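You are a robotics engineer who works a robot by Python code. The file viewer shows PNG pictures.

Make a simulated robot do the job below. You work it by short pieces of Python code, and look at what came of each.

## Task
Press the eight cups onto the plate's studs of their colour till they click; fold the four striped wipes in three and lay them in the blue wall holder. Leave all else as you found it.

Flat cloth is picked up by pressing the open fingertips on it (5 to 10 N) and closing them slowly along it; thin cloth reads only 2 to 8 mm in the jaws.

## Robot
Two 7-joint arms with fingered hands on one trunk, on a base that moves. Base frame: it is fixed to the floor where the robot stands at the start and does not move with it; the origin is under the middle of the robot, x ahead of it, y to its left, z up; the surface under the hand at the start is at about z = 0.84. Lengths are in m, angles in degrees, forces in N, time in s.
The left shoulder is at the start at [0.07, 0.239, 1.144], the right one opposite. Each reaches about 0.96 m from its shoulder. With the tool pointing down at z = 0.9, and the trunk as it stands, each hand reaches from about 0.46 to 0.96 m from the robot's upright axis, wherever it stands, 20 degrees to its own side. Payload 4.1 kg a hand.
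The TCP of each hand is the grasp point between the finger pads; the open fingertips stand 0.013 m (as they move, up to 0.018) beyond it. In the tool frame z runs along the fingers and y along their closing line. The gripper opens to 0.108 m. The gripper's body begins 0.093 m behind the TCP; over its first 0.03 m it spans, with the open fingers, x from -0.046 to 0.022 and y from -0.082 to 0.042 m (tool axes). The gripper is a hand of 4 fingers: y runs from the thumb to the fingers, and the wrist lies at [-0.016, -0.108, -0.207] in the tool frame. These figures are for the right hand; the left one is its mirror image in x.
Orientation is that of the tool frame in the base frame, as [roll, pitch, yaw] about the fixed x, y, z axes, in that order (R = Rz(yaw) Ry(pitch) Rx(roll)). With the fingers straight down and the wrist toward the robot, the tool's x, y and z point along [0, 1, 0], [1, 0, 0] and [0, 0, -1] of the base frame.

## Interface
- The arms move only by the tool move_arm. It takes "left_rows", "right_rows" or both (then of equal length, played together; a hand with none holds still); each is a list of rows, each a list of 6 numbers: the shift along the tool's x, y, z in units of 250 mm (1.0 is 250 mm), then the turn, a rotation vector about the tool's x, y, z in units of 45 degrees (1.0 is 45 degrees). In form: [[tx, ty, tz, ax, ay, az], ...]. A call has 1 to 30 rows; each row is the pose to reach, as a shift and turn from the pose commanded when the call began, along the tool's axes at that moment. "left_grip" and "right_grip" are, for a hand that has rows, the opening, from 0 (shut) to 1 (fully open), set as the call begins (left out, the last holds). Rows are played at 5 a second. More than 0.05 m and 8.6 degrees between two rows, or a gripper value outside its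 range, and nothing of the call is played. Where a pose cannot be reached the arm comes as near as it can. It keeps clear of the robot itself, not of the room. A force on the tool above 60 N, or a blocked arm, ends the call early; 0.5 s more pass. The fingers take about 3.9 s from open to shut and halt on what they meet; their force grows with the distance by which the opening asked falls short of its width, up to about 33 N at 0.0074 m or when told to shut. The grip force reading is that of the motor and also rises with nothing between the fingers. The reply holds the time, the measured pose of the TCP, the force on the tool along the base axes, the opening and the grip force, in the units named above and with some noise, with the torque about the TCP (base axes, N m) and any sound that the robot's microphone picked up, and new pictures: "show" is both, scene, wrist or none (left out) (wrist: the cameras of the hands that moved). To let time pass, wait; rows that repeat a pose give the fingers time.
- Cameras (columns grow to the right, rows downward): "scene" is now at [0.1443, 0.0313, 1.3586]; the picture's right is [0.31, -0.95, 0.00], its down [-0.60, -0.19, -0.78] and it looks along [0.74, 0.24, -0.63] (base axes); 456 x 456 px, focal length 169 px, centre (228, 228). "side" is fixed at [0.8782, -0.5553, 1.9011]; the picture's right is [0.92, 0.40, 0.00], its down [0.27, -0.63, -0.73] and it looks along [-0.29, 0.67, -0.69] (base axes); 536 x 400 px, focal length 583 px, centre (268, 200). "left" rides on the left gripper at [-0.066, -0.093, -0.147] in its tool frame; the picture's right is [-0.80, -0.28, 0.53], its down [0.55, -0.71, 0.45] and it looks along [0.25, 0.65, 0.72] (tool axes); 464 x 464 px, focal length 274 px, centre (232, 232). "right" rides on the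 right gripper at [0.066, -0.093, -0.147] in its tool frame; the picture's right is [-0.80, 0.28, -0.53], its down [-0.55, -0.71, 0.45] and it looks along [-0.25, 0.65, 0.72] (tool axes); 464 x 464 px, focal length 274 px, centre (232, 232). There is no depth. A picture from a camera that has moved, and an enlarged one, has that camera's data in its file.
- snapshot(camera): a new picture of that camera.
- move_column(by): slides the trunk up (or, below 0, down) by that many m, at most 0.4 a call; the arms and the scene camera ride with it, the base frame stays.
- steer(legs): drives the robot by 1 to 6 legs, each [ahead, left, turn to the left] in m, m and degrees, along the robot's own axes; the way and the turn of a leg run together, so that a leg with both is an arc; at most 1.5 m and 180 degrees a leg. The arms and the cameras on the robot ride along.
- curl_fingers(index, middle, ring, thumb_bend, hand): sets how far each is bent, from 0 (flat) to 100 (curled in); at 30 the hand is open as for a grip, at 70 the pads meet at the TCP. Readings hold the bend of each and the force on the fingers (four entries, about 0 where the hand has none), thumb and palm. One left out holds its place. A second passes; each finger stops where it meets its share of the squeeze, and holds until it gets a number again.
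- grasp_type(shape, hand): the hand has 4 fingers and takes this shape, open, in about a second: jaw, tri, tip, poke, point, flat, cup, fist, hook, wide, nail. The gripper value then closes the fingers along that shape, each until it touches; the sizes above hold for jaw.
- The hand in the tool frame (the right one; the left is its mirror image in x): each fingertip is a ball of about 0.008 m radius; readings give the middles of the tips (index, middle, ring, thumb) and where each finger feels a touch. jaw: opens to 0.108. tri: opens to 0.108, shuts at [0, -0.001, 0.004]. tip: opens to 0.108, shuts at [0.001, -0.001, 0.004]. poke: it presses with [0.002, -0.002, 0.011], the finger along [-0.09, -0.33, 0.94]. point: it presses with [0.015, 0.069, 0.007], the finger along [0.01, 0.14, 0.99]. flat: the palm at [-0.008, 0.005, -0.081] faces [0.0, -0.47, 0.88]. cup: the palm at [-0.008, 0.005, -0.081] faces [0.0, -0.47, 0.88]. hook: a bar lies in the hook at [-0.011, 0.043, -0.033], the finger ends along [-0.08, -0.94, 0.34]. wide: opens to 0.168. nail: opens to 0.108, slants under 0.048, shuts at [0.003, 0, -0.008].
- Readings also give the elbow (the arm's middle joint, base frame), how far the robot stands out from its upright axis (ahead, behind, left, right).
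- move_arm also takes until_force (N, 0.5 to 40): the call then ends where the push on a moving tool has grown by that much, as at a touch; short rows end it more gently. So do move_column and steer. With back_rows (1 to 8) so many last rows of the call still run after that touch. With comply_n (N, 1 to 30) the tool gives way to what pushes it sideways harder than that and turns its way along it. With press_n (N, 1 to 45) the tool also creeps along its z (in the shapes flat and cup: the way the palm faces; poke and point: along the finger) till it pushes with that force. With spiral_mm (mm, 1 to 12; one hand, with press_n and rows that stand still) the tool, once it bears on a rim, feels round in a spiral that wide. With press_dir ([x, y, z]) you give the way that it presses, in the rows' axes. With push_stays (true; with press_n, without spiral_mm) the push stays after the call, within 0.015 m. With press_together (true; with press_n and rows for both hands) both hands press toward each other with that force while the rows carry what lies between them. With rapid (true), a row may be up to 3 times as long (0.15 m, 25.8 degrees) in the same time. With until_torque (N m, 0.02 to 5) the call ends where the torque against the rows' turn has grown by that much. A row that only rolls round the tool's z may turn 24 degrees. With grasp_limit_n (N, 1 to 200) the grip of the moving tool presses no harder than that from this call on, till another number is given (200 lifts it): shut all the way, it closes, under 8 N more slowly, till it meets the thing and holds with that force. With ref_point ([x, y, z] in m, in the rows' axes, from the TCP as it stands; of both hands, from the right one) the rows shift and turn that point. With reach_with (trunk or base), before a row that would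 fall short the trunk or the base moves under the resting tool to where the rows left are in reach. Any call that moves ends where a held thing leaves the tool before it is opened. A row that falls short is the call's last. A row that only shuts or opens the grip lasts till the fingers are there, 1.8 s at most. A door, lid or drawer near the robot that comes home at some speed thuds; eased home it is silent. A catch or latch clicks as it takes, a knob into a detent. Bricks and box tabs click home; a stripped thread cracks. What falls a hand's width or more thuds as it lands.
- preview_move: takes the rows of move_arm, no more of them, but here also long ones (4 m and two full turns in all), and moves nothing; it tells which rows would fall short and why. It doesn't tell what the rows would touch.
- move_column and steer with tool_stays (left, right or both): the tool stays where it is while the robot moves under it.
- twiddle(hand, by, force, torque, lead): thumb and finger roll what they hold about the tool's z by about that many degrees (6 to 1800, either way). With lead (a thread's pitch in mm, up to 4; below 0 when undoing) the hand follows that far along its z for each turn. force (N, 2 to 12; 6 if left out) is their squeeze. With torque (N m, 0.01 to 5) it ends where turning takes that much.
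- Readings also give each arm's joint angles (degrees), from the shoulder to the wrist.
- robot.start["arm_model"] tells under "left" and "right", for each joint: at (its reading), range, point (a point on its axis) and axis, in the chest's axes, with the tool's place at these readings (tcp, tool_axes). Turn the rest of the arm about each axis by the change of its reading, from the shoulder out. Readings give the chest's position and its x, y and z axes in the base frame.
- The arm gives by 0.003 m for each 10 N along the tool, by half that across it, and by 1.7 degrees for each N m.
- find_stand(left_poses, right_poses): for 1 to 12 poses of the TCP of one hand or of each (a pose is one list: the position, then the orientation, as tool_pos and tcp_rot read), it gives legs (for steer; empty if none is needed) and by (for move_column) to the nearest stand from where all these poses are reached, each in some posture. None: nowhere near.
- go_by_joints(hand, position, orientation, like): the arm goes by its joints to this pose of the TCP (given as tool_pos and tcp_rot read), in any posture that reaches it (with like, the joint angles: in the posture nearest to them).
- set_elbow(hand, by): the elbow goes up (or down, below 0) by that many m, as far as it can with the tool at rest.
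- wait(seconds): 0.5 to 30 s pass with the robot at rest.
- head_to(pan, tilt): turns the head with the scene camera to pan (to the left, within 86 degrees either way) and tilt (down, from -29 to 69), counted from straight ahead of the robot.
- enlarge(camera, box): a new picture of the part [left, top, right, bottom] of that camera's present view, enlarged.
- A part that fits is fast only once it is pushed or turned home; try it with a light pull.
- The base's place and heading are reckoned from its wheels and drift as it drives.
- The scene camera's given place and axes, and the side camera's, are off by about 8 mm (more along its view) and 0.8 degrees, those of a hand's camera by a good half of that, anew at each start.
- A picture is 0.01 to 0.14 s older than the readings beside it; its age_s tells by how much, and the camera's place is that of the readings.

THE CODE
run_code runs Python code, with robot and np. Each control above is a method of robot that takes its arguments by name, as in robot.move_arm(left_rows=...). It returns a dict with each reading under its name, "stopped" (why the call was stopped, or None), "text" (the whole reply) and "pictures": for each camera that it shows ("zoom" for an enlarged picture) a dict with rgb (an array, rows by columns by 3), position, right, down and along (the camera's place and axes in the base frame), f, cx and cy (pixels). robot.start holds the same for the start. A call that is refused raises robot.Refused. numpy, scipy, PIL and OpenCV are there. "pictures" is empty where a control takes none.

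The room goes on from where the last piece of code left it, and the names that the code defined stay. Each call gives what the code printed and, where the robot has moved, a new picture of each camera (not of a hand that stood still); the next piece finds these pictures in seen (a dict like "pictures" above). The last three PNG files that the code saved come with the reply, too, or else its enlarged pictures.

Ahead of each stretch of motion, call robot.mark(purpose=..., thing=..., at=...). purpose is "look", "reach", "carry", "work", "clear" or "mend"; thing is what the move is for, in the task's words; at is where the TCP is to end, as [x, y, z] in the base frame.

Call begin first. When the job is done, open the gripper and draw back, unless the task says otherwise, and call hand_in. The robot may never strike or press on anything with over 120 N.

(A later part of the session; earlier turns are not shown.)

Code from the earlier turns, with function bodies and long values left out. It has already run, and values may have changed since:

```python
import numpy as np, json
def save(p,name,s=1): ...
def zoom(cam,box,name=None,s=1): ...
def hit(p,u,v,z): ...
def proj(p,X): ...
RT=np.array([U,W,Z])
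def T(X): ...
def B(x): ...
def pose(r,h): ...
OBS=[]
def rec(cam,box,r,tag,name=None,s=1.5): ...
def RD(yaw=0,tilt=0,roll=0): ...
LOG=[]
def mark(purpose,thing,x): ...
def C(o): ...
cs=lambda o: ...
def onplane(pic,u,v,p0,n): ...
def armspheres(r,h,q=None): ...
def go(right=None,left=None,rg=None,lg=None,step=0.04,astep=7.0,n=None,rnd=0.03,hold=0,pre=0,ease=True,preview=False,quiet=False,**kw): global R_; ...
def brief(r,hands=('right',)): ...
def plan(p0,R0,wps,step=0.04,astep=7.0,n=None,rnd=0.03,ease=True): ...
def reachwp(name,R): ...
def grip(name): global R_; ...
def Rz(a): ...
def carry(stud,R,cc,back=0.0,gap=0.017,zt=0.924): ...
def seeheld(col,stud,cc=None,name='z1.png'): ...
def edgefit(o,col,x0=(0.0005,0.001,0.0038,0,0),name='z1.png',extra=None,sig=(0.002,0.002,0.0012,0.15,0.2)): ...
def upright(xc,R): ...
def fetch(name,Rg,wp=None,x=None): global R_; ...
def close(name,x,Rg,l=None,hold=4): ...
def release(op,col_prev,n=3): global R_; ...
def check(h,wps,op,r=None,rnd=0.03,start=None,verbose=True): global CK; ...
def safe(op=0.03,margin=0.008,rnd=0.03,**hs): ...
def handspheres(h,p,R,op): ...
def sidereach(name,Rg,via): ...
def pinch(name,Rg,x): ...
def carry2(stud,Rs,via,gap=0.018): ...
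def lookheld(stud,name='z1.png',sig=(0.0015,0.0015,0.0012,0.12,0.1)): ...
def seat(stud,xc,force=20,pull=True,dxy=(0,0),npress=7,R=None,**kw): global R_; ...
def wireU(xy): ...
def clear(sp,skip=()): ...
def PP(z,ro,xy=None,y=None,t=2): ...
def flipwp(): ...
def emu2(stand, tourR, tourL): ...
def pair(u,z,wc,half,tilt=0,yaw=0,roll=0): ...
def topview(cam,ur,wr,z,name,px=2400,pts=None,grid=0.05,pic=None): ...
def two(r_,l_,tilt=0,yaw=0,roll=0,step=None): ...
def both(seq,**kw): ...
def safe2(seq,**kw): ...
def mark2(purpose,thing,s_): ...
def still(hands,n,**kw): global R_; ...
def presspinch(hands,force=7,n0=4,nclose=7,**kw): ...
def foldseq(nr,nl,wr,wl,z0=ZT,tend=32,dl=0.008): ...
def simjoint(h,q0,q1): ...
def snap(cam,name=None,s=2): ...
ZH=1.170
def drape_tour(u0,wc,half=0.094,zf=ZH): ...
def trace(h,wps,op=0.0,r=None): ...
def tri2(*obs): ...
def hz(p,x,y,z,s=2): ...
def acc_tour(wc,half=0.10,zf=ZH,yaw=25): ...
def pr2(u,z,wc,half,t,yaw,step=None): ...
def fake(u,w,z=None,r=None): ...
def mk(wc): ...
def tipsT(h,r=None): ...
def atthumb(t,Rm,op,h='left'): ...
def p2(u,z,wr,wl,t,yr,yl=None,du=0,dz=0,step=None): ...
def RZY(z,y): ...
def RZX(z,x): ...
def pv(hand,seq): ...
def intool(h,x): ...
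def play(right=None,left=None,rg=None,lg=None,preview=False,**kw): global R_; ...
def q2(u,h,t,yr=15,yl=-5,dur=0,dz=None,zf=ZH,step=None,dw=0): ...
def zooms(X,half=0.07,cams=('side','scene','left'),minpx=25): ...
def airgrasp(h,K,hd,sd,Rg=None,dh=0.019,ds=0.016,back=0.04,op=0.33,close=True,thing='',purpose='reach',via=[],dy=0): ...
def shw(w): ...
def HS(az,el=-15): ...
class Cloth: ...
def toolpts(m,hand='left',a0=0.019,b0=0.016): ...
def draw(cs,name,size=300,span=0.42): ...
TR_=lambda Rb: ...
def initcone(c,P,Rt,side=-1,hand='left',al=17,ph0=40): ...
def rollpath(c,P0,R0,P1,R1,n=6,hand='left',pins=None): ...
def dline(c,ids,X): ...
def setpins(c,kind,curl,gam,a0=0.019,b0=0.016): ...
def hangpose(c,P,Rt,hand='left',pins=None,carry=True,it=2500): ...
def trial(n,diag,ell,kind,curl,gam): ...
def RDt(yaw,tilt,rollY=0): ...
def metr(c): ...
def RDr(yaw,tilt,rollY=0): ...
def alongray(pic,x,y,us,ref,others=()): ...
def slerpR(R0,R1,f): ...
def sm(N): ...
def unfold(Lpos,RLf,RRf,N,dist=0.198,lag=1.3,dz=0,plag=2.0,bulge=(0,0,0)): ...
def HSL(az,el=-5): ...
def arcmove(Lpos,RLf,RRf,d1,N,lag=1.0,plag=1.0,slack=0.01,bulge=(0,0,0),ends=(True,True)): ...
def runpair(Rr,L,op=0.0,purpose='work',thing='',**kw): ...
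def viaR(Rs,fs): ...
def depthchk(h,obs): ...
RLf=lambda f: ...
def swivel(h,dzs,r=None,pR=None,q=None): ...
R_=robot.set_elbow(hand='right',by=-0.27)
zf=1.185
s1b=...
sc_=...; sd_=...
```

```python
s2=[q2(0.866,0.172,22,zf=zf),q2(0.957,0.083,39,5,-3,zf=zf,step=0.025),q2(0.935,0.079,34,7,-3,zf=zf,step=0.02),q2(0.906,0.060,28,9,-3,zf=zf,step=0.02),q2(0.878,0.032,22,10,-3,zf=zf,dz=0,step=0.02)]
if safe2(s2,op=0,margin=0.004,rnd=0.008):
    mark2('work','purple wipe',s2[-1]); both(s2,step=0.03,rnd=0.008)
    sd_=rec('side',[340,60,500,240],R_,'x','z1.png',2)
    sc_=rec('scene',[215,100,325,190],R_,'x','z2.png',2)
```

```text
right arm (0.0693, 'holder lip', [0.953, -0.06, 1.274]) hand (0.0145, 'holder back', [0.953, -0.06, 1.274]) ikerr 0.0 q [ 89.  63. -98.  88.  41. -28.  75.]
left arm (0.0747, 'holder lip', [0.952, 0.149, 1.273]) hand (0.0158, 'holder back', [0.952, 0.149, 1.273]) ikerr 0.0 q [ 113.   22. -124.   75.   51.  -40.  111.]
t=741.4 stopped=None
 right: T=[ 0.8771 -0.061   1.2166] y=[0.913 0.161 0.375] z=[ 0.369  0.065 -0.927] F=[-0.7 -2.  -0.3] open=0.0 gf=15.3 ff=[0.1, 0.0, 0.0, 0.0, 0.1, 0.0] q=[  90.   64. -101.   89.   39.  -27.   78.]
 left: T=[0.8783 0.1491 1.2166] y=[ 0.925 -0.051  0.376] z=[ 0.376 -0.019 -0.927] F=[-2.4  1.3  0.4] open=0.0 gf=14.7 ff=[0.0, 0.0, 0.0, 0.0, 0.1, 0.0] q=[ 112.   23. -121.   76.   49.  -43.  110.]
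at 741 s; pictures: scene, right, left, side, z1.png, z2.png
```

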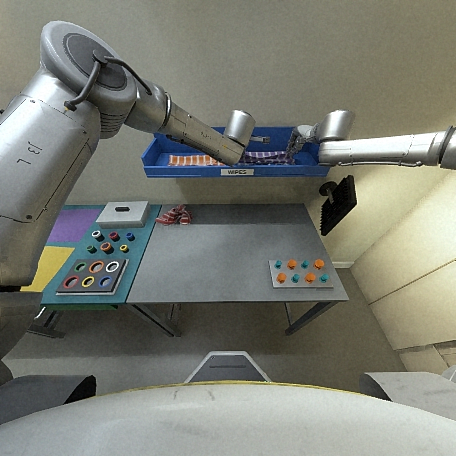

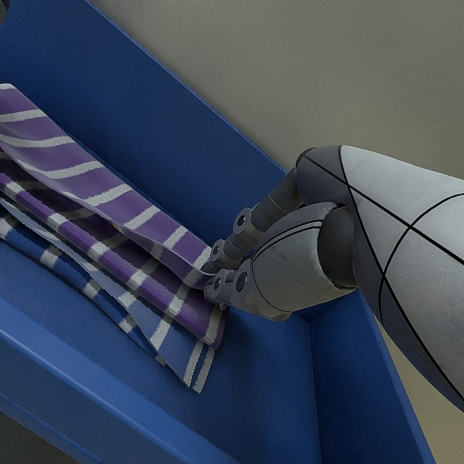

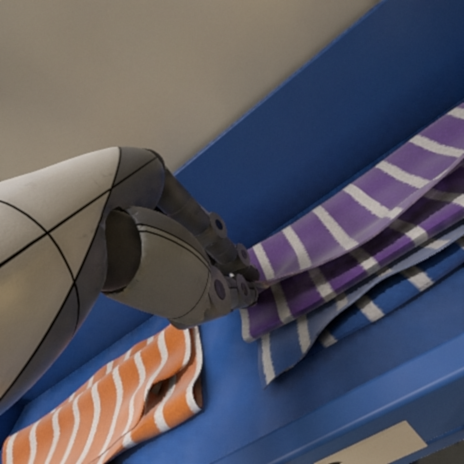

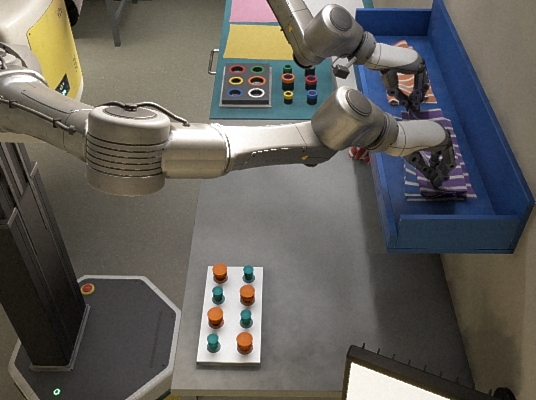

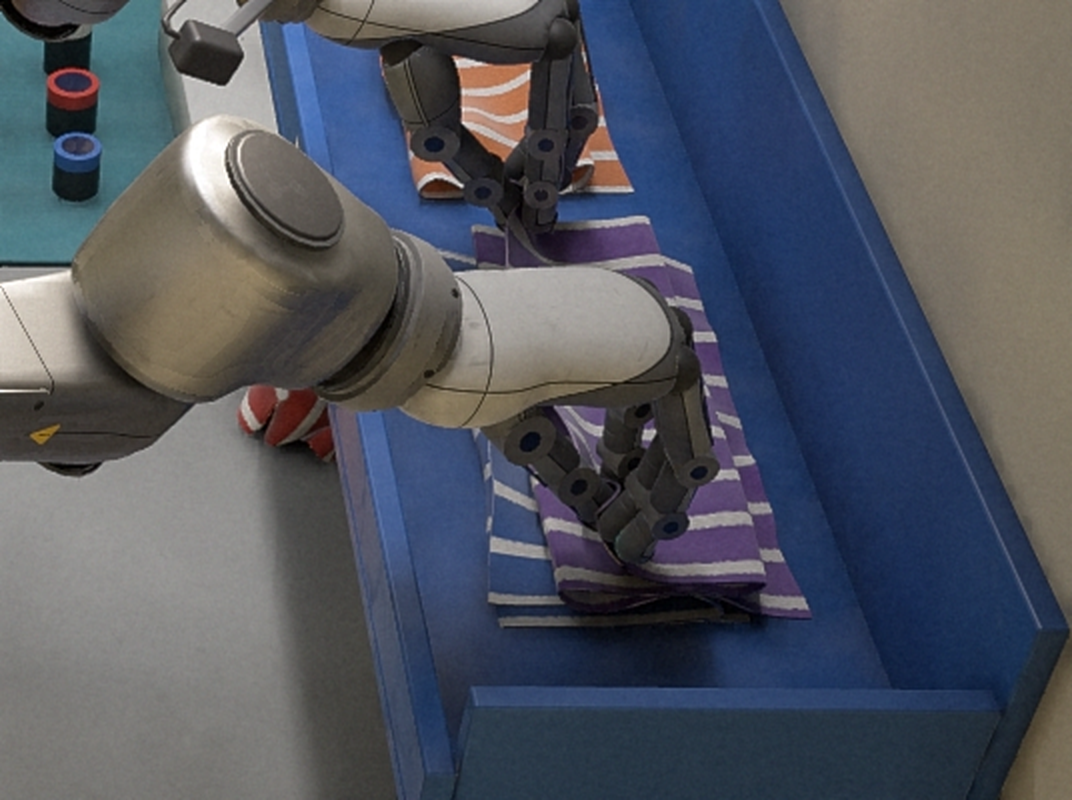

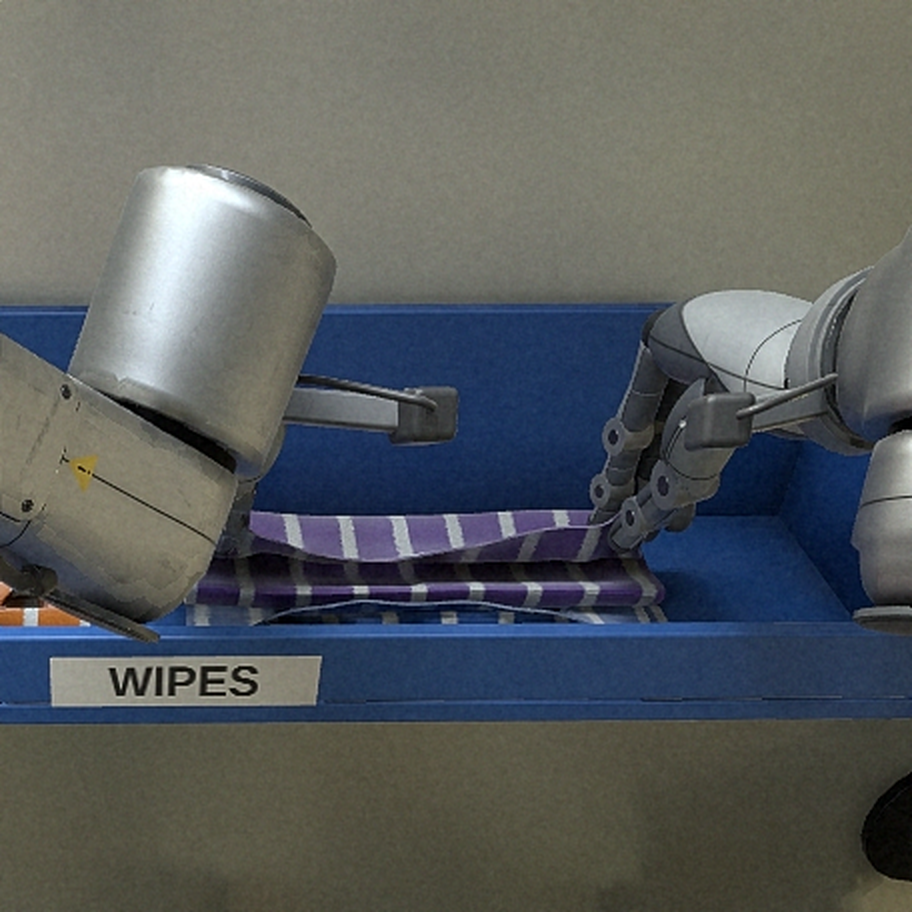

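```python
s3=[q2(0.874,0.036,22,10,-3,zf=zf,dz=0)]
mark2('clear','purple wipe',q2(0.872,0.07,22,10,-3,zf=zf,dz=0))
both(s3,n=3,ease=False,hold=1,rg=0.26,lg=0.26)
both([q2(0.872,0.07,22,10,-3,zf=zf,dz=0)],step=0.02)
sd_=rec('side',[340,60,500,240],R_,'x','z1.png',2)
sc_=rec('scene',[215,100,325,190],R_,'x','z2.png',2)
```

```text
t=742.5 stopped=None
 right: T=[ 0.8736 -0.0598  1.2216] y=[0.913 0.161 0.375] z=[ 0.369  0.065 -0.927] F=[ 0.4 -1.  -1. ] open=0.028 gf=0.2 ff=[0.0, 0.1, 0.1, 0.0, 0.0, 0.0] q=[  91.   64. -101.   90.   40.  -28.   77.]
 left: T=[0.874  0.1489 1.2211] y=[ 0.925 -0.048  0.376] z=[ 0.376 -0.016 -0.927] F=[-1.8  1.   0.5] open=0.028 gf=0.1 ff=[0.1, 0.1, 0.0, 0.0, 0.0, 0.0] q=[ 112.   23. -121.   77.   49.  -43.  110.]
t=743.8 stopped=None
 right: T=[ 0.8726 -0.0601  1.2555] y=[0.914 0.161 0.373] z=[ 0.367  0.065 -0.928] F=[-0.1 -1.  -0.8] open=0.028 gf=0.1 ff=[0.0, 0.1, 0.1, 0.0, 0.0, 0.1] q=[  95.   65. -102.   91.   46.  -28.   73.]
 left: T=[0.8725 0.1492 1.2551] y=[ 0.929 -0.046  0.368] z=[ 0.367 -0.026 -0.93 ] F=[-2.4  0.   0.6] open=0.028 gf=0.1 ff=[0.1, 0.0, 0.0, 0.0, 0.0, 0.0] q=[ 115.   24. -121.   78.   55.  -42.  107.]
at 744 s; pictures: scene, right, left, side, z1.png, z2.png
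```

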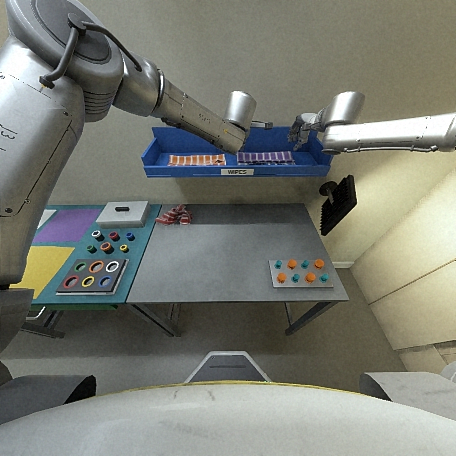

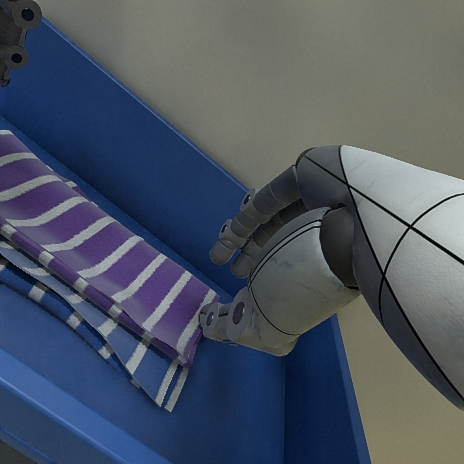

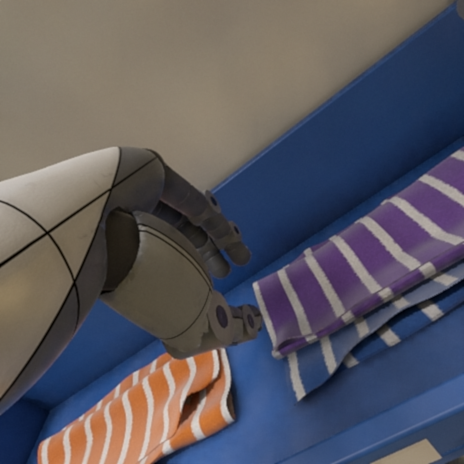

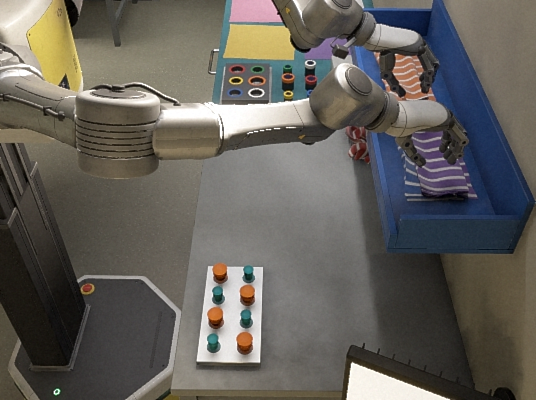

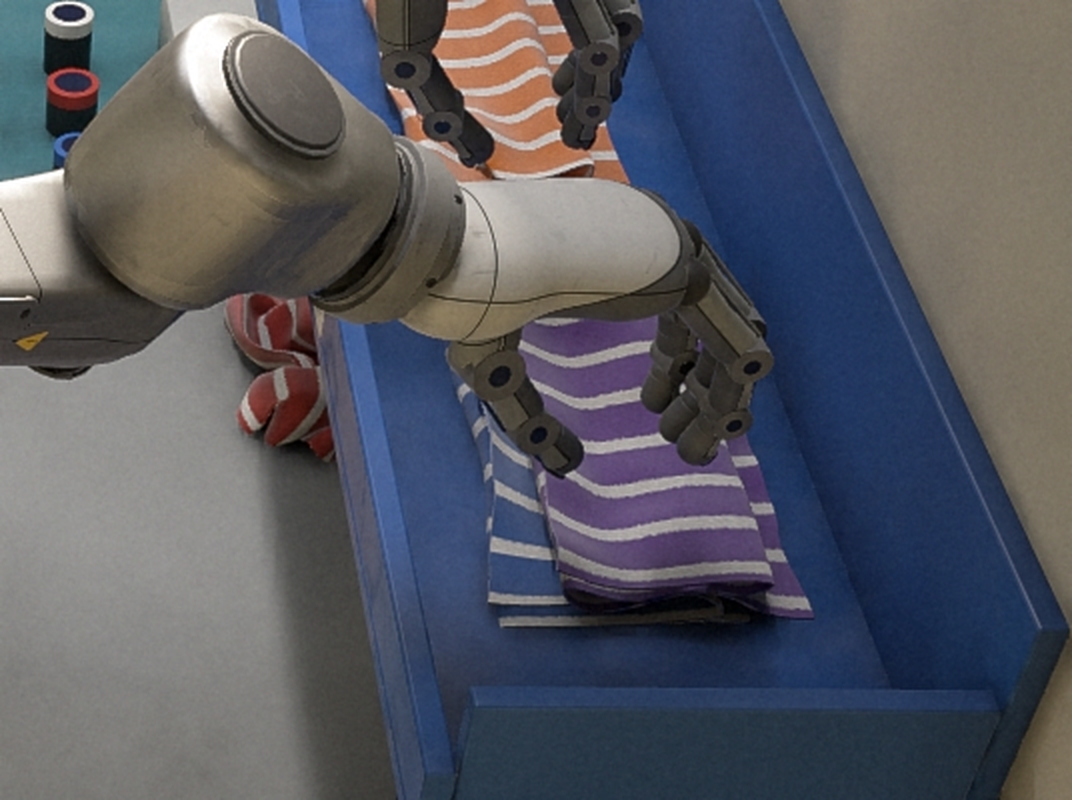

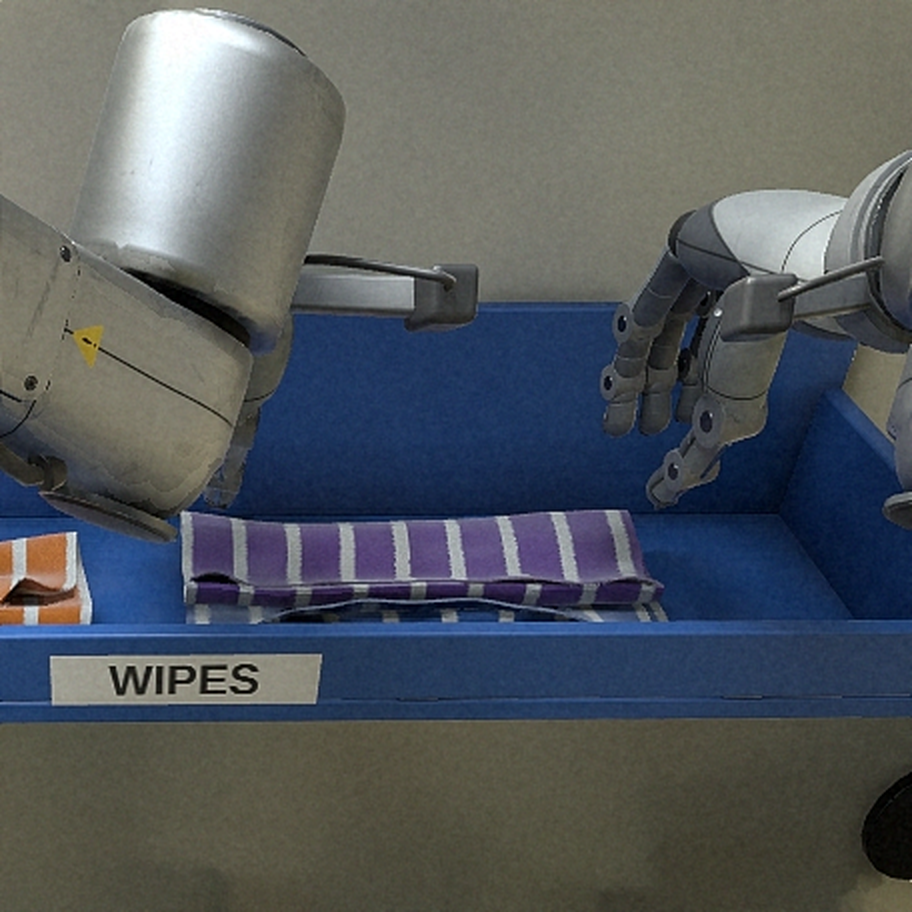

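```python
sc_=rec('scene',[148,190,204,240],R_,'x','z1.png',2)
sd_=rec('side',[325,105,395,175],R_,'x','z2.png',2)
print([ (o['cam'],o['tag']) for o in OBS][-30:])
```

```text
[('scene', 'z'), ('right', 'z'), ('right', 'l1'), ('scene', 's'), ('right', 'l1'), ('scene', 's'), ('right', 'l1'), ('scene', 's'), ('side', 's'), ('right', 'l1'), ('scene', 's'), ('right', 'l1'), ('scene', 's'), ('scene', 's'), ('left', 's'), ('right', 's'), ('side', 'x'), ('scene', 'x'), ('left', 'x'), ('side', 'x'), ('side', 'x'), ('scene', 'x'), ('side', 'x'), ('scene', 'x'), ('side', 'x'), ('scene', 'x'), ('side', 'x'), ('scene', 'x'), ('scene', 'x'), ('side', 'x')]
at 744 s; pictures: z1.png, z2.png
```

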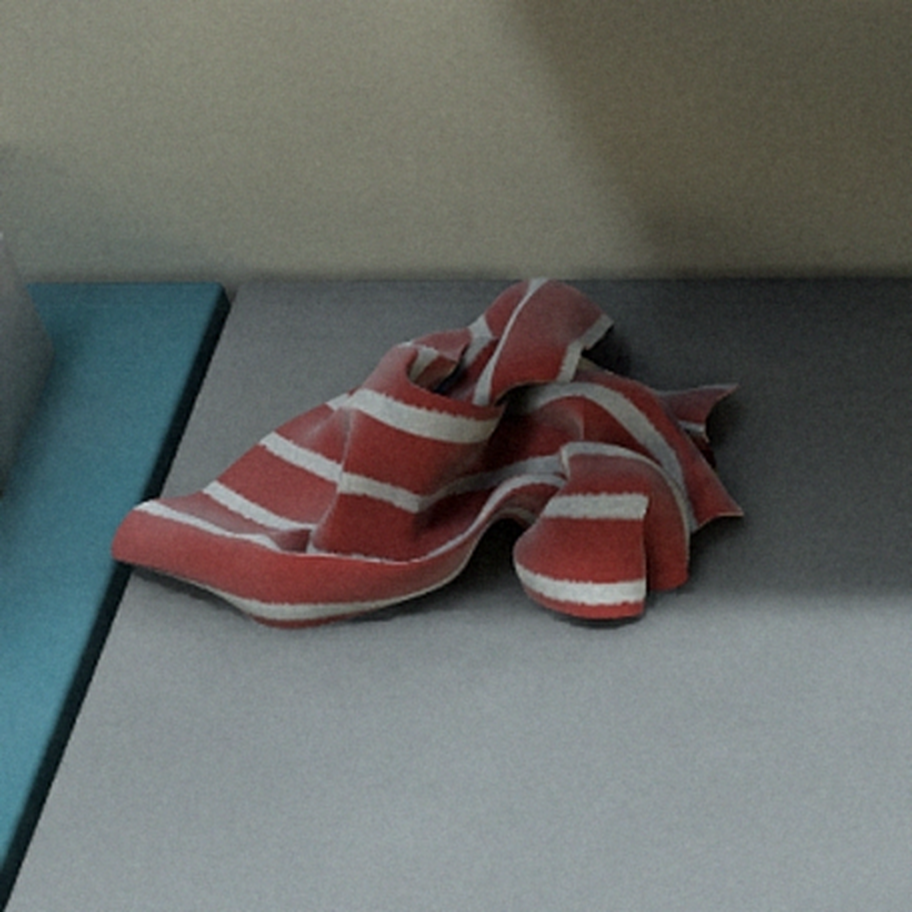

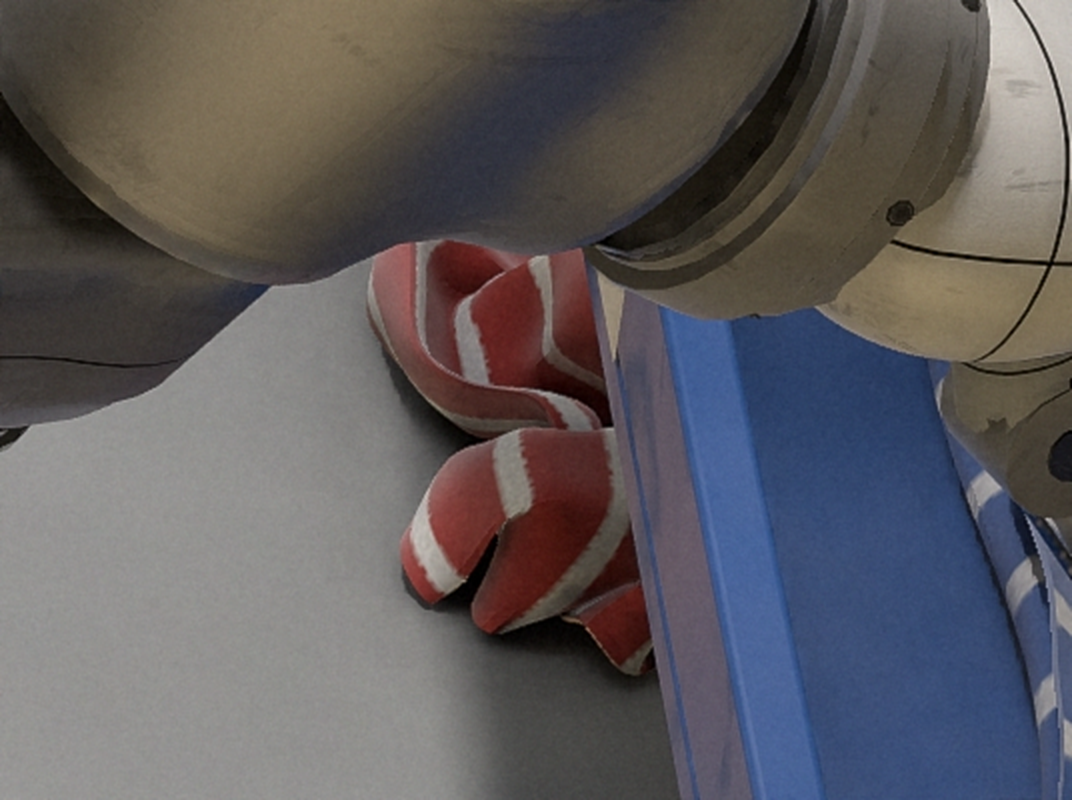

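```python
def avg(cam,box,n=6,name='z1.png',s=2,gain=1.5):
    ims=[]
    for i in range(n):
        z=zoom(cam,box); ims.append(np.asarray(z['rgb']).astype(float))
    z=dict(z); z['cam']=cam; z['tag']='avg'; m=np.mean(ims,0); z['rgb']=np.clip(255*(m/255*gain)**0.85,0,255)
    if name: save(z,name,s)
    return z
sc2=avg('scene',[168,199,200,231],name='z1.png')
for x,y,z in[(740,385,0.85),(745,515,0.845),(645,610,0.848),(645,495,0.875),(540,280,0.89),(115,550,0.86),(290,625,0.843),(610,322,0.87)]: print(x,y,hz(sc_,x,y,z))
print('hem st1',tri2((sc_,645,592,2),(sd_,452,586,2)),'hem st2',tri2((sc_,645,505,2),(sd_,517,515,2)),'st3',tri2((sc_,690,555,2),(sd_,505,630,2)),'tip',tri2((sc_,743,515,2),(sd_,633,675,2)))
```

```text
740 385 [0.921 0.412 0.85 ]
745 515 [0.858 0.403 0.845]
645 610 [0.81  0.431 0.848]
645 495 [0.838 0.43  0.875]
540 280 [0.934 0.48  0.89 ]
115 550 [0.828 0.614 0.86 ]
290 625 [0.808 0.554 0.843]
610 322 [0.934 0.458 0.87 ]
hem st1 (array([0.814, 0.431, 0.854]), [0.0011, 0.0011]) hem st2 (array([0.828, 0.428, 0.881]), [0.0003, 0.0003]) st3 (array([0.827, 0.416, 0.855]), [0.0015, 0.0015]) tip (array([0.856, 0.404, 0.849]), [0.0012, 0.0012])
at 744 s; pictures: z1.png
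```

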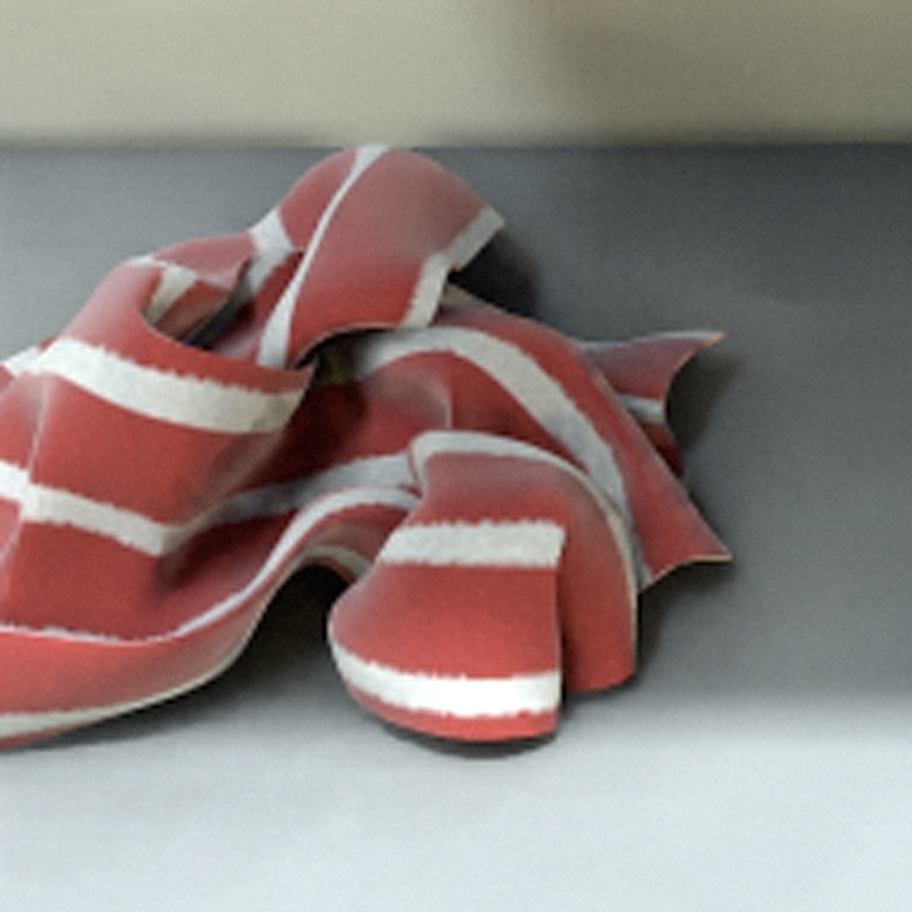

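```python
def desc(Rm):
    Rt=RT@Rm; return 'x',Rt[:,0].round(2).tolist(),'y',Rt[:,1].round(2).tolist(),'z',Rt[:,2].round(2).tolist()
for r in LOG[-24:-5]:
    s=f"{r['time_s']}"
    for h in('right','left'):
        if h+'_tool_pos' in r:
            p,Rm=pose(r,h); Rt=RT@Rm; s+=f"\n   {h[0]} {T(p).round(3)} y{Rt[:,1].round(2)} z{Rt[:,2].round(2)} o={r[h+'_opening']} q={np.round(r[h+'_joint angles']).astype(int)}"
    print(s)
CAMS={'left':(np.array([-0.066,-0.093,-0.147]),np.array([-0.80,-0.28,0.53]),np.array([0.55,-0.71,0.45]),np.array([0.25,0.65,0.72])),
      'right':(np.array([0.066,-0.093,-0.147]),np.array([-0.80,0.28,-0.53]),np.array([-0.55,-0.71,0.45]),np.array([-0.25,0.65,0.72]))}
def wouldsee(h,P,Rm,X):
    c,r,d,a=CAMS[h]; x=Rm.T@(B(X)-B(P))-c; return (232+274*np.array([x@r,x@d])/(x@a)).round(), round(float(x@a),3), T(B(P)+Rm@c).round(3)
X=[0.85,0.44,0.86]
for P,Rm in[([0.68,0.40,1.08],RD(0,25)),([0.70,0.38,1.05],RD(0,15)),([0.72,0.42,1.02],RD(0,20))]: print('L',wouldsee('left',P,Rm,X))
for P,Rm in[([0.66,0.05,1.25],HS(80,-25)),([0.68,0.08,1.25],HS(90,-40)),([0.68,0.08,1.25],RD(60,25)),([0.68,0.08,1.25],RD(70,10))]: print('R',wouldsee('right',P,Rm,X))
```

```text
645.6
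   r [ 0.857 -0.06   1.242] y[0.92 0.16 0.37] z[ 0.36  0.07 -0.93] o=0.0288 q=[ 64  58 -52  94  44 -53  47]
   l [0.856 0.148 1.24 ] y[ 0.93 -0.04  0.37] z[ 0.37 -0.02 -0.93] o=0.0288 q=[ 116   25 -122   82   51  -44  112]
649.5
   r [0.662 0.021 1.019] y[0.96 0.16 0.21] z[ 0.21  0.03 -0.98] o=0.0388 q=[ 40  56 -61 121  15 -65  72]
   l [0.662 0.301 1.1  ] y[ 0.86 -0.41  0.31] z[ 0.28 -0.13 -0.95] o=0.0368 q=[  98   57 -125  121   -1  -43  121]
652.6
   r [0.76  0.088 0.858] y[ 0.9  -0.42  0.1 ] z[ 0.09 -0.04 -0.99] o=0.0388 q=[ 46  23 -66  74   8 -75  93]
   l [0.661 0.302 1.1  ] y[ 0.86 -0.41  0.31] z[ 0.28 -0.13 -0.95] o=0.0368 q=[  99   57 -125  121   -1  -43  121]
655.7
   r [0.76  0.088 0.858] y[ 0.9  -0.42  0.1 ] z[ 0.09 -0.04 -0.99] o=0.0 q=[ 46  23 -66  74   8 -75  93]
   l [0.661 0.302 1.1  ] y[ 0.86 -0.41  0.31] z[ 0.28 -0.13 -0.95] o=0.0368 q=[  98   57 -125  121   -1  -43  121]
661.2
   r [0.644 0.14  1.52 ] y[0.9  0.41 0.14] z[ 0.13  0.06 -0.99] o=0.0 q=[  96   47  -35  105   77 -101   50]
   l [0.64  0.289 1.19 ] y[ 0.93  0.36 -0.01] z[ 0.34 -0.87  0.35] o=0.0368 q=[  8  17 -25 110 -28  -4 150]
669.8
   r [0.635 0.13  1.479] y[-0.81  0.38 -0.46] z[ 0.41 -0.19 -0.89] o=0.0 q=[ 122   43  -74   72  132 -110  -89]
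   l [0.644 0.31  1.3  ] y[1.   0.09 0.  ] z[ 0.09 -0.99 -0.05] o=0.0368 q=[ 38  63 -45 124  10 -14 149]
676.5
   r [0.635 0.13  1.48 ] y[-0.81  0.37 -0.45] z[ 0.41 -0.19 -0.89] o=0.0 q=[ 122   43  -74   72  132 -110  -89]
   l [0.678 0.125 1.325] y[ 0.9  -0.44  0.  ] z[-0.44 -0.9  -0.05] o=0.032 q=[ 76  47 -79  94  22  19 150]
681.4
   r [0.635 0.13  1.479] y[-0.81  0.37 -0.45] z[ 0.41 -0.19 -0.89] o=0.0 q=[ 122   43  -74   72  132 -110  -89]
   l [0.678 0.125 1.325] y[ 0.9  -0.44  0.  ] z[-0.44 -0.9  -0.05] o=0.0 q=[ 76  47 -80  94  22  19 150]
686.7
   r [0.655 0.118 1.45 ] y[0.08 0.94 0.34] z[ 0.03  0.34 -0.94] o=0.0 q=[103  65 -66  88 144 -63 -36]
   l [0.675 0.269 1.45 ] y[ 0.93 -0.25  0.26] z[ 0.25 -0.06 -0.97] o=0.0 q=[ 130   62 -100  116   77  -56   77]
692.3
   r [0.651 0.246 1.395] y[0.28 0.36 0.89] z[ 0.55  0.7  -0.46] o=0.0 q=[ 121   60 -110  128  149   46  -32]
   l [0.696 0.309 1.519] y[-0.84 -0.12 -0.53] z[ 0.52  0.07 -0.85] o=0.0 q=[ 127   36  -84   52  129 -115 -121]
697.1
   r [0.624 0.21  1.403] y[0.29 0.37 0.88] z[ 0.54  0.7  -0.47] o=0.0352 q=[ 123   67 -111  134  149   44  -33]
   l [0.696 0.31  1.52 ] y[-0.84 -0.12 -0.53] z[ 0.53  0.07 -0.85] o=0.0 q=[ 127   36  -84   53  129 -114 -121]
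706.2
   r [0.653 0.295 1.334] y[0.94 0.34 0.  ] z[-0.33  0.92 -0.21] o=0.0268 q=[ 94  55 -83 109 141  -1  43]
   l [0.695 0.31  1.52 ] y[-0.84 -0.12 -0.53] z[ 0.53  0.07 -0.85] o=0.0 q=[ 128   36  -84   53  129 -114 -121]
708.4
   r [0.645 0.302 1.332] y[0.94 0.34 0.  ] z[-0.33  0.92 -0.21] o=0.0268 q=[ 96  55 -85 110 141   1  43]
   l [0.695 0.31  1.52 ] y[-0.84 -0.12 -0.53] z[ 0.53  0.07 -0.85] o=0.0 q=[ 128   36  -84   53  129 -114 -121]
711.6
   r [0.635 0.311 1.334] y[ 0.99 -0.14  0.  ] z[ 0.14  0.97 -0.21] o=0.0268 q=[ 143   24 -140  125  164   58   76]
   l [0.695 0.311 1.52 ] y[-0.84 -0.12 -0.53] z[ 0.53  0.07 -0.85] o=0.0 q=[ 128   36  -84   53  129 -114 -121]
714.2
   r [0.635 0.319 1.334] y[ 0.99 -0.14  0.  ] z[ 0.14  0.97 -0.21] o=0.0268 q=[ 145   19 -142  124  164   60   81]
   l [0.695 0.311 1.52 ] y[-0.84 -0.12 -0.53] z[ 0.53  0.07 -0.85] o=0.0 q=[ 127   36  -84   53  129 -114 -121]
717.9
   r [0.636 0.318 1.334] y[ 0.99 -0.14  0.  ] z[ 0.14  0.97 -0.21] o=0.0 q=[ 145   20 -143  124  164   60   81]
   l [0.695 0.311 1.52 ] y[-0.84 -0.12 -0.53] z[ 0.53  0.07 -0.85] o=0.0 q=[ 127   36  -84   53  129 -114 -121]
720.2
   r [0.65  0.296 1.338] y[0.94 0.34 0.  ] z[-0.33  0.92 -0.21] o=0.0 q=[ 121   47 -127  113  104   34   92]
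   l [0.695 0.31  1.521] y[-0.84 -0.12 -0.53] z[ 0.53  0.07 -0.85] o=0.0 q=[ 128   36  -84   53  129 -114 -121]
722.7
   r [0.652 0.295 1.338] y[ 0.94  0.34 -0.  ] z[-0.33  0.92 -0.21] o=0.0 q=[ 96  55 -89 112 120   4  64]
   l [0.696 0.31  1.52 ] y[-0.84 -0.12 -0.53] z[ 0.53  0.07 -0.85] o=0.0 q=[ 128   36  -84   53  129 -114 -121]
729.8
   r [ 0.679 -0.023  1.52 ] y[0.9  0.24 0.37] z[ 0.36  0.1  -0.93] o=0.0 q=[ 134   83 -104  115   84  -49   54]
   l [0.679 0.169 1.52 ] y[ 0.92 -0.09  0.38] z[ 0.37 -0.03 -0.93] o=0.0 q=[ 151   42 -118  105   84  -50   93]
L (array([292., 320.]), 0.428, array([0.534, 0.334, 1.174]))
L (array([259., 298.]), 0.42, array([0.572, 0.314, 1.168]))
L (array([282., 296.]), 0.372, array([0.582, 0.354, 1.126]))
R (array([188., 348.]), 0.696, array([ 0.55 , -0.038,  1.372]))
R (array([162., 307.]), 0.689, array([0.587, 0.01 , 1.395]))
R (array([132., 278.]), 0.676, array([ 0.55 , -0.014,  1.344]))
R (array([187., 244.]), 0.728, array([ 0.578, -0.007,  1.379]))
at 744 s; pictures: none, as the robot has not moved
```

```python
wL=[(B([0.83,0.165,1.287]),RD(-3,22)),(B([0.70,0.25,1.265]),RD(-2,22)),(B([0.66,0.35,1.14]),RD(0,25)),(B([0.70,0.40,1.06]),RD(0,26))]
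wR=[(B([0.83,-0.06,1.29]),RD(12,24)),(B([0.72,-0.04,1.29]),slerpR(RD(12,24),HS(75,-28),0.5)),(B([0.66,0.02,1.28]),HS(75,-28))]
if safe(op=0.038,right=wR,left=wL):
    mark('reach','red wipe',[0.70,0.40,1.06]); go(right=wR,left=wL,lg=0.36,step=0.04,rnd=0.04)
    for h in('left','right'):
        p=C(dict(robot.snapshot(camera=h)['pictures'][h],cam=h)); print(h,proj(p,B([0.87,0.47,0.86])))
```

```text
right arm (0.1577, 'holder R', [0.857, -0.06, 1.268]) hand (0.0532, 'holder lip', [0.857, -0.06, 1.268]) ikerr 0.0 q [ 61.  86. -69. 127.  24. -22. 142.]
left arm (0.1612, 'holder lip', [0.857, 0.155, 1.266]) hand (0.0519, 'holder lip', [0.857, 0.155, 1.266]) ikerr 0.0 q [  95.   55. -134.  118.   -4.  -64.  140.]
t=747.6 stopped=None
 right: T=[0.66   0.0202 1.2789] y=[ 0.967 -0.255  0.003] z=[ 0.226  0.852 -0.473] F=[ 1.9 -1.7  1.1] open=0.028 gf=0.1 ff=[0.0, 0.0, 0.0, 0.0, 0.0, 0.1] q=[ 61.  86. -70. 127.  23. -21. 143.]
 left: T=[0.7004 0.4001 1.0602] y=[ 0.9   -0.001  0.437] z=[ 0.437  0.007 -0.9  ] F=[-0.6  1.   1.5] open=0.038 gf=0.1 ff=[0.0, 0.0, 0.1, 0.0, 0.0, 0.1] q=[  88.   58. -124.  119.   -3.  -66.  131.]
left [276.2279 323.4087]
right [151.1305 356.7363]
at 748 s; pictures: scene, right, left, side
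```

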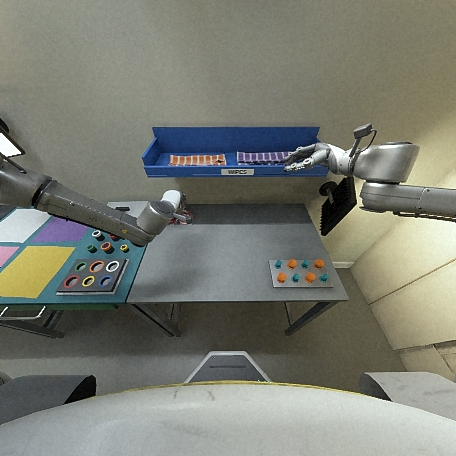

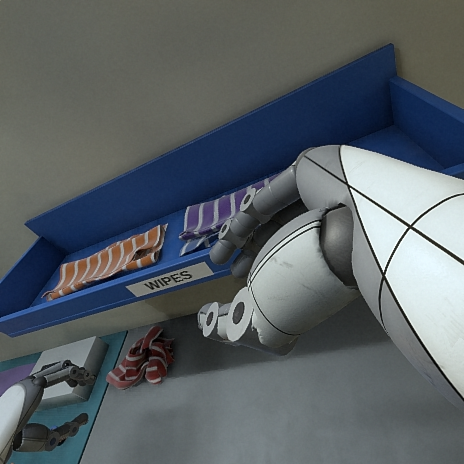

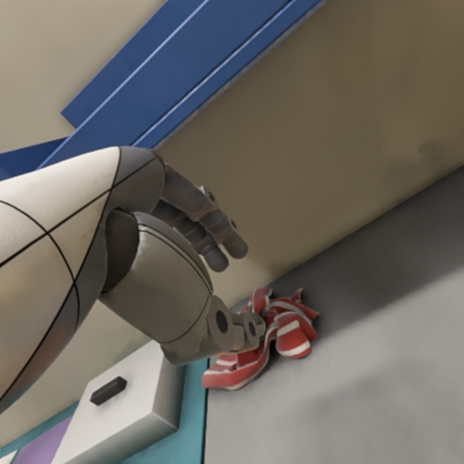

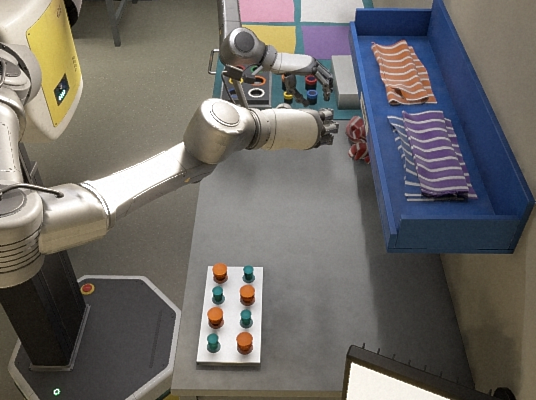

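```python
lf_=avg('left',[235,277,325,367],n=4,name='z1.png',gain=1.2)
rc_=avg('right',[102,318,180,396],n=4,name='z2.png',gain=1.7)
```

```text
at 748 s; pictures: z1.png, z2.png
```

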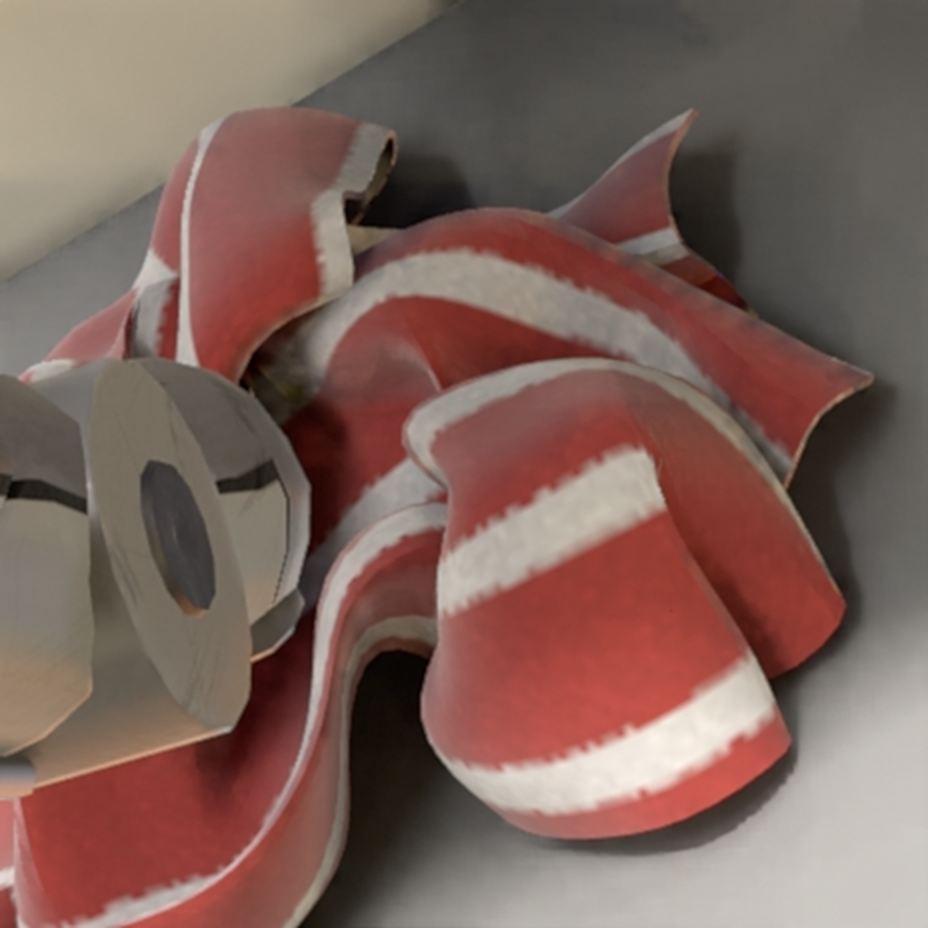

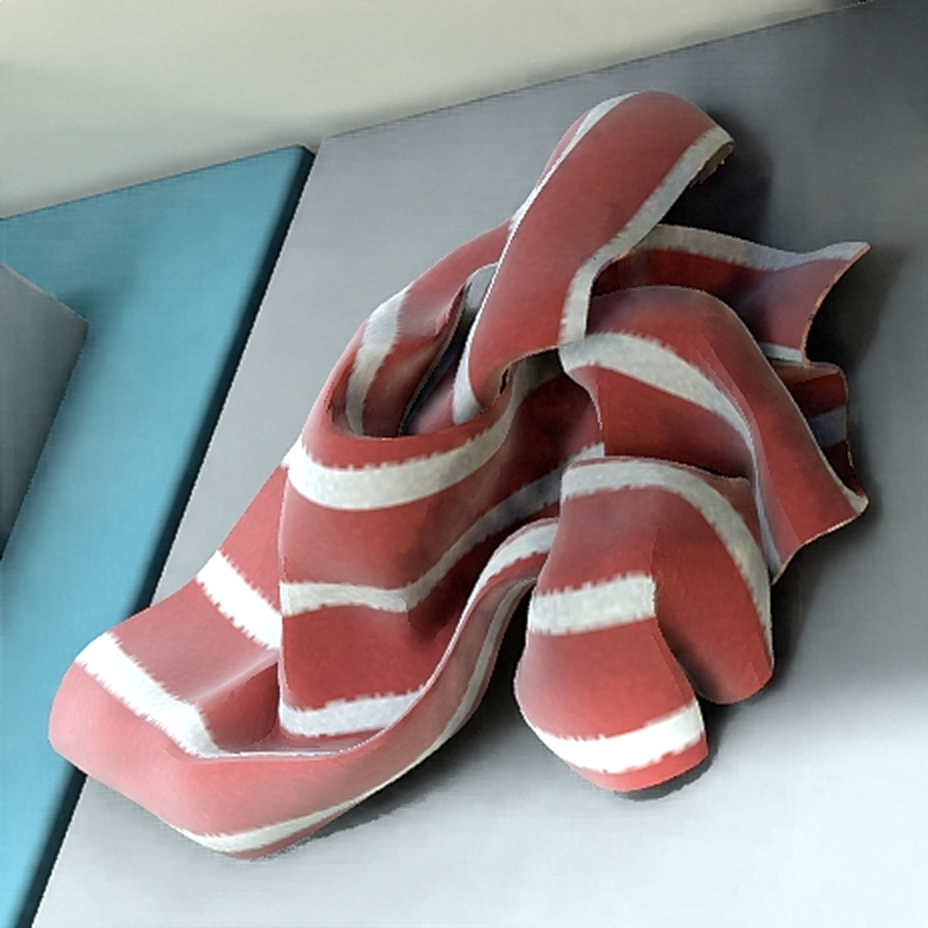

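```python
P_={}
for nm,a,b in[('B',(695,110),(867,245)),('st8 far',(673,228),(803,346)),('st8 near',(684,248),(805,362)),('st5tip',(872,378),(868,505)),('st4',(785,487),(773,583)),('A',(790,745),(706,757)),('st2',(655,460),(652,580)),('C',(352,283),(585,340)),('loop',(393,132),(733,140))]:
    X,e=tri2((lf_,*a,2),(rc_,*b,2)); P_[nm]=X; print(nm,X,e)
def epi(p1,xy,p2,zs):
    for z in zs:
        X=hz(p1,*xy,z); print('  ',xy,X,(proj(C(p2),B(X))*2).round())
epi(lf_,(620,157),rc_,[0.85,0.855,0.86,0.865,0.87])
epi(lf_,(555,213),rc_,[0.85,0.855,0.86,0.865,0.87])
epi(lf_,(500,208),rc_,[0.87,0.875,0.88,0.885,0.89])
epi(lf_,(640,250),rc_,[0.86,0.865,0.87,0.875,0.88])
epi(rc_,(840,368),lf_,[0.843,0.848,0.853])
epi(rc_,(730,305),lf_,[0.865,0.87,0.875,0.88,0.885])
epi(rc_,(790,385),lf_,[0.855,0.86,0.865,0.87,0.875])
```

```text
B [0.914 0.411 0.855] [0.0023, 0.0023]
st8 far [0.891 0.421 0.857] [0.0021, 0.0021]
st8 near [0.888 0.421 0.855] [0.0021, 0.0021]
st5tip [0.86  0.405 0.843] [0.0023, 0.0023]
st4 [0.843 0.42  0.85 ] [0.0026, 0.0026]
A [0.812 0.434 0.842] [0.0024, 0.0024]
st2 [0.833 0.428 0.877] [0.0016, 0.0016]
C [0.889 0.464 0.88 ] [0.0025, 0.0025]
loop [0.953 0.463 0.851] [0.0029, 0.0029]
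   (620, 157) [0.922 0.428 0.85 ] [818. 228.]
   (620, 157) [0.916 0.427 0.855] [804. 241.]
   (620, 157) [0.91  0.425 0.86 ] [792. 254.]
   (620, 157) [0.904 0.424 0.865] [777. 268.]
   (620, 157) [0.898 0.422 0.87 ] [765. 281.]
   (555, 213) [0.918 0.442 0.85 ] [765. 255.]
   (555, 213) [0.912 0.44  0.855] [753. 268.]
   (555, 213) [0.906 0.438 0.86 ] [741. 281.]
   (555, 213) [0.9   0.436 0.865] [729. 294.]
   (555, 213) [0.894 0.435 0.87 ] [713. 309.]
   (500, 208) [0.902 0.443 0.87 ] [693. 281.]
   (500, 208) [0.896 0.441 0.875] [680. 294.]
   (500, 208) [0.89  0.439 0.88 ] [667. 308.]
   (500, 208) [0.884 0.437 0.885] [654. 322.]
   (500, 208) [0.877 0.436 0.89 ] [635. 342.]
   (640, 250) [0.89  0.427 0.86 ] [764. 341.]
   (640, 250) [0.884 0.426 0.865] [748. 356.]
   (640, 250) [0.878 0.424 0.87 ] [736. 370.]
   (640, 250) [0.872 0.422 0.875] [723. 385.]
   (640, 250) [0.867 0.421 0.88 ] [708. 397.]
   (840, 368) [0.89  0.418 0.843] [748. 287.]
   (840, 368) [0.887 0.414 0.848] [759. 268.]
   (840, 368) [0.884 0.41  0.853] [771. 248.]
   (730, 305) [0.897 0.435 0.865] [568. 223.]
   (730, 305) [0.894 0.43  0.87 ] [582. 199.]
   (730, 305) [0.891 0.426 0.875] [591. 179.]
   (730, 305) [0.887 0.421 0.88 ] [608. 158.]
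   (730, 305) [0.884 0.417 0.885] [617. 136.]
   (790, 385) [0.881 0.421 0.855] [706. 289.]
   (790, 385) [0.878 0.417 0.86 ] [717. 269.]
   (790, 385) [0.875 0.412 0.865] [734. 245.]
   (790, 385) [0.872 0.408 0.87 ] [745. 224.]
   (790, 385) [0.869 0.404 0.875] [757. 202.]
at 748 s; pictures: none, as the robot has not moved
```

```python
def curve3(p1,pts,p2,poly,zs=np.arange(0.838,0.905,0.0005)):
    poly=np.array(poly,float); Q=np.concatenate([np.linspace(poly[i],poly[i+1],30) for i in range(len(poly)-1)])
    for xy in pts:
        best=min((np.linalg.norm(Q-proj(C(p2),hit(C(p1),xy[0]/2,xy[1]/2,z))*2,axis=1).min(),z) for z in zs)
        print('  ',xy,hz(p1,*xy,best[1]),round(best[0],1))
print('st4 lower'); curve3(lf_,[(350,325),(400,297),(480,310),(560,335),(640,362)],rc_,[(570,368),(620,372),(670,390),(715,415),(740,440),(750,490),(765,560)])
print('st3 near'); curve3(lf_,[(440,430),(500,398),(580,372),(660,385),(740,450),(800,530)],rc_,[(565,500),(610,487),(660,485),(700,505),(735,560),(760,620),(770,665)])
print('st2 upper'); curve3(lf_,[(450,555),(520,510),(590,470),(640,448)],rc_,[(535,595),(580,585),(620,578),(652,572)])
print('st1 upper'); curve3(lf_,[(470,770),(560,762),(660,715),(750,658)],rc_,[(540,730),(590,745),(640,728),(697,700)])
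print('left st3'); curve3(lf_,[(340,540),(400,500)],rc_,[(440,580),(500,525),(560,490)])
```

```text
st4 lower
   (350, 325) [0.885 0.468 0.879] 18.3
   (400, 297) [0.877 0.456 0.886] 0.2
   (480, 310) [0.879 0.449 0.874] 0.7
   (560, 335) [0.877 0.442 0.864] 1.0
   (640, 362) [0.872 0.434 0.857] 0.7
st3 near
   (440, 430) [0.853 0.456 0.882] 21.2
   (500, 398) [0.845 0.443 0.889] 0.5
   (580, 372) [0.849 0.434 0.882] 0.9
   (660, 385) [0.85  0.427 0.873] 0.7
   (740, 450) [0.844 0.422 0.862] 0.8
   (800, 530) [0.837 0.421 0.851] 0.7
st2 upper
   (450, 555) [0.835 0.46  0.879] 21.5
   (520, 510) [0.825 0.444 0.889] 0.6
   (590, 470) [0.826 0.434 0.889] 0.7
   (640, 448) [0.827 0.427 0.887] 0.6
st1 upper
   (470, 770) [0.821 0.473 0.858] 42.6
   (560, 762) [0.811 0.458 0.863] 0.9
   (660, 715) [0.804 0.441 0.87 ] 0.7
   (750, 658) [0.802 0.426 0.874] 0.7
left st3
   (340, 540) [0.83  0.468 0.895] 6.4
   (400, 500) [0.852 0.467 0.875] 0.6
at 748 s; pictures: none, as the robot has not moved
```

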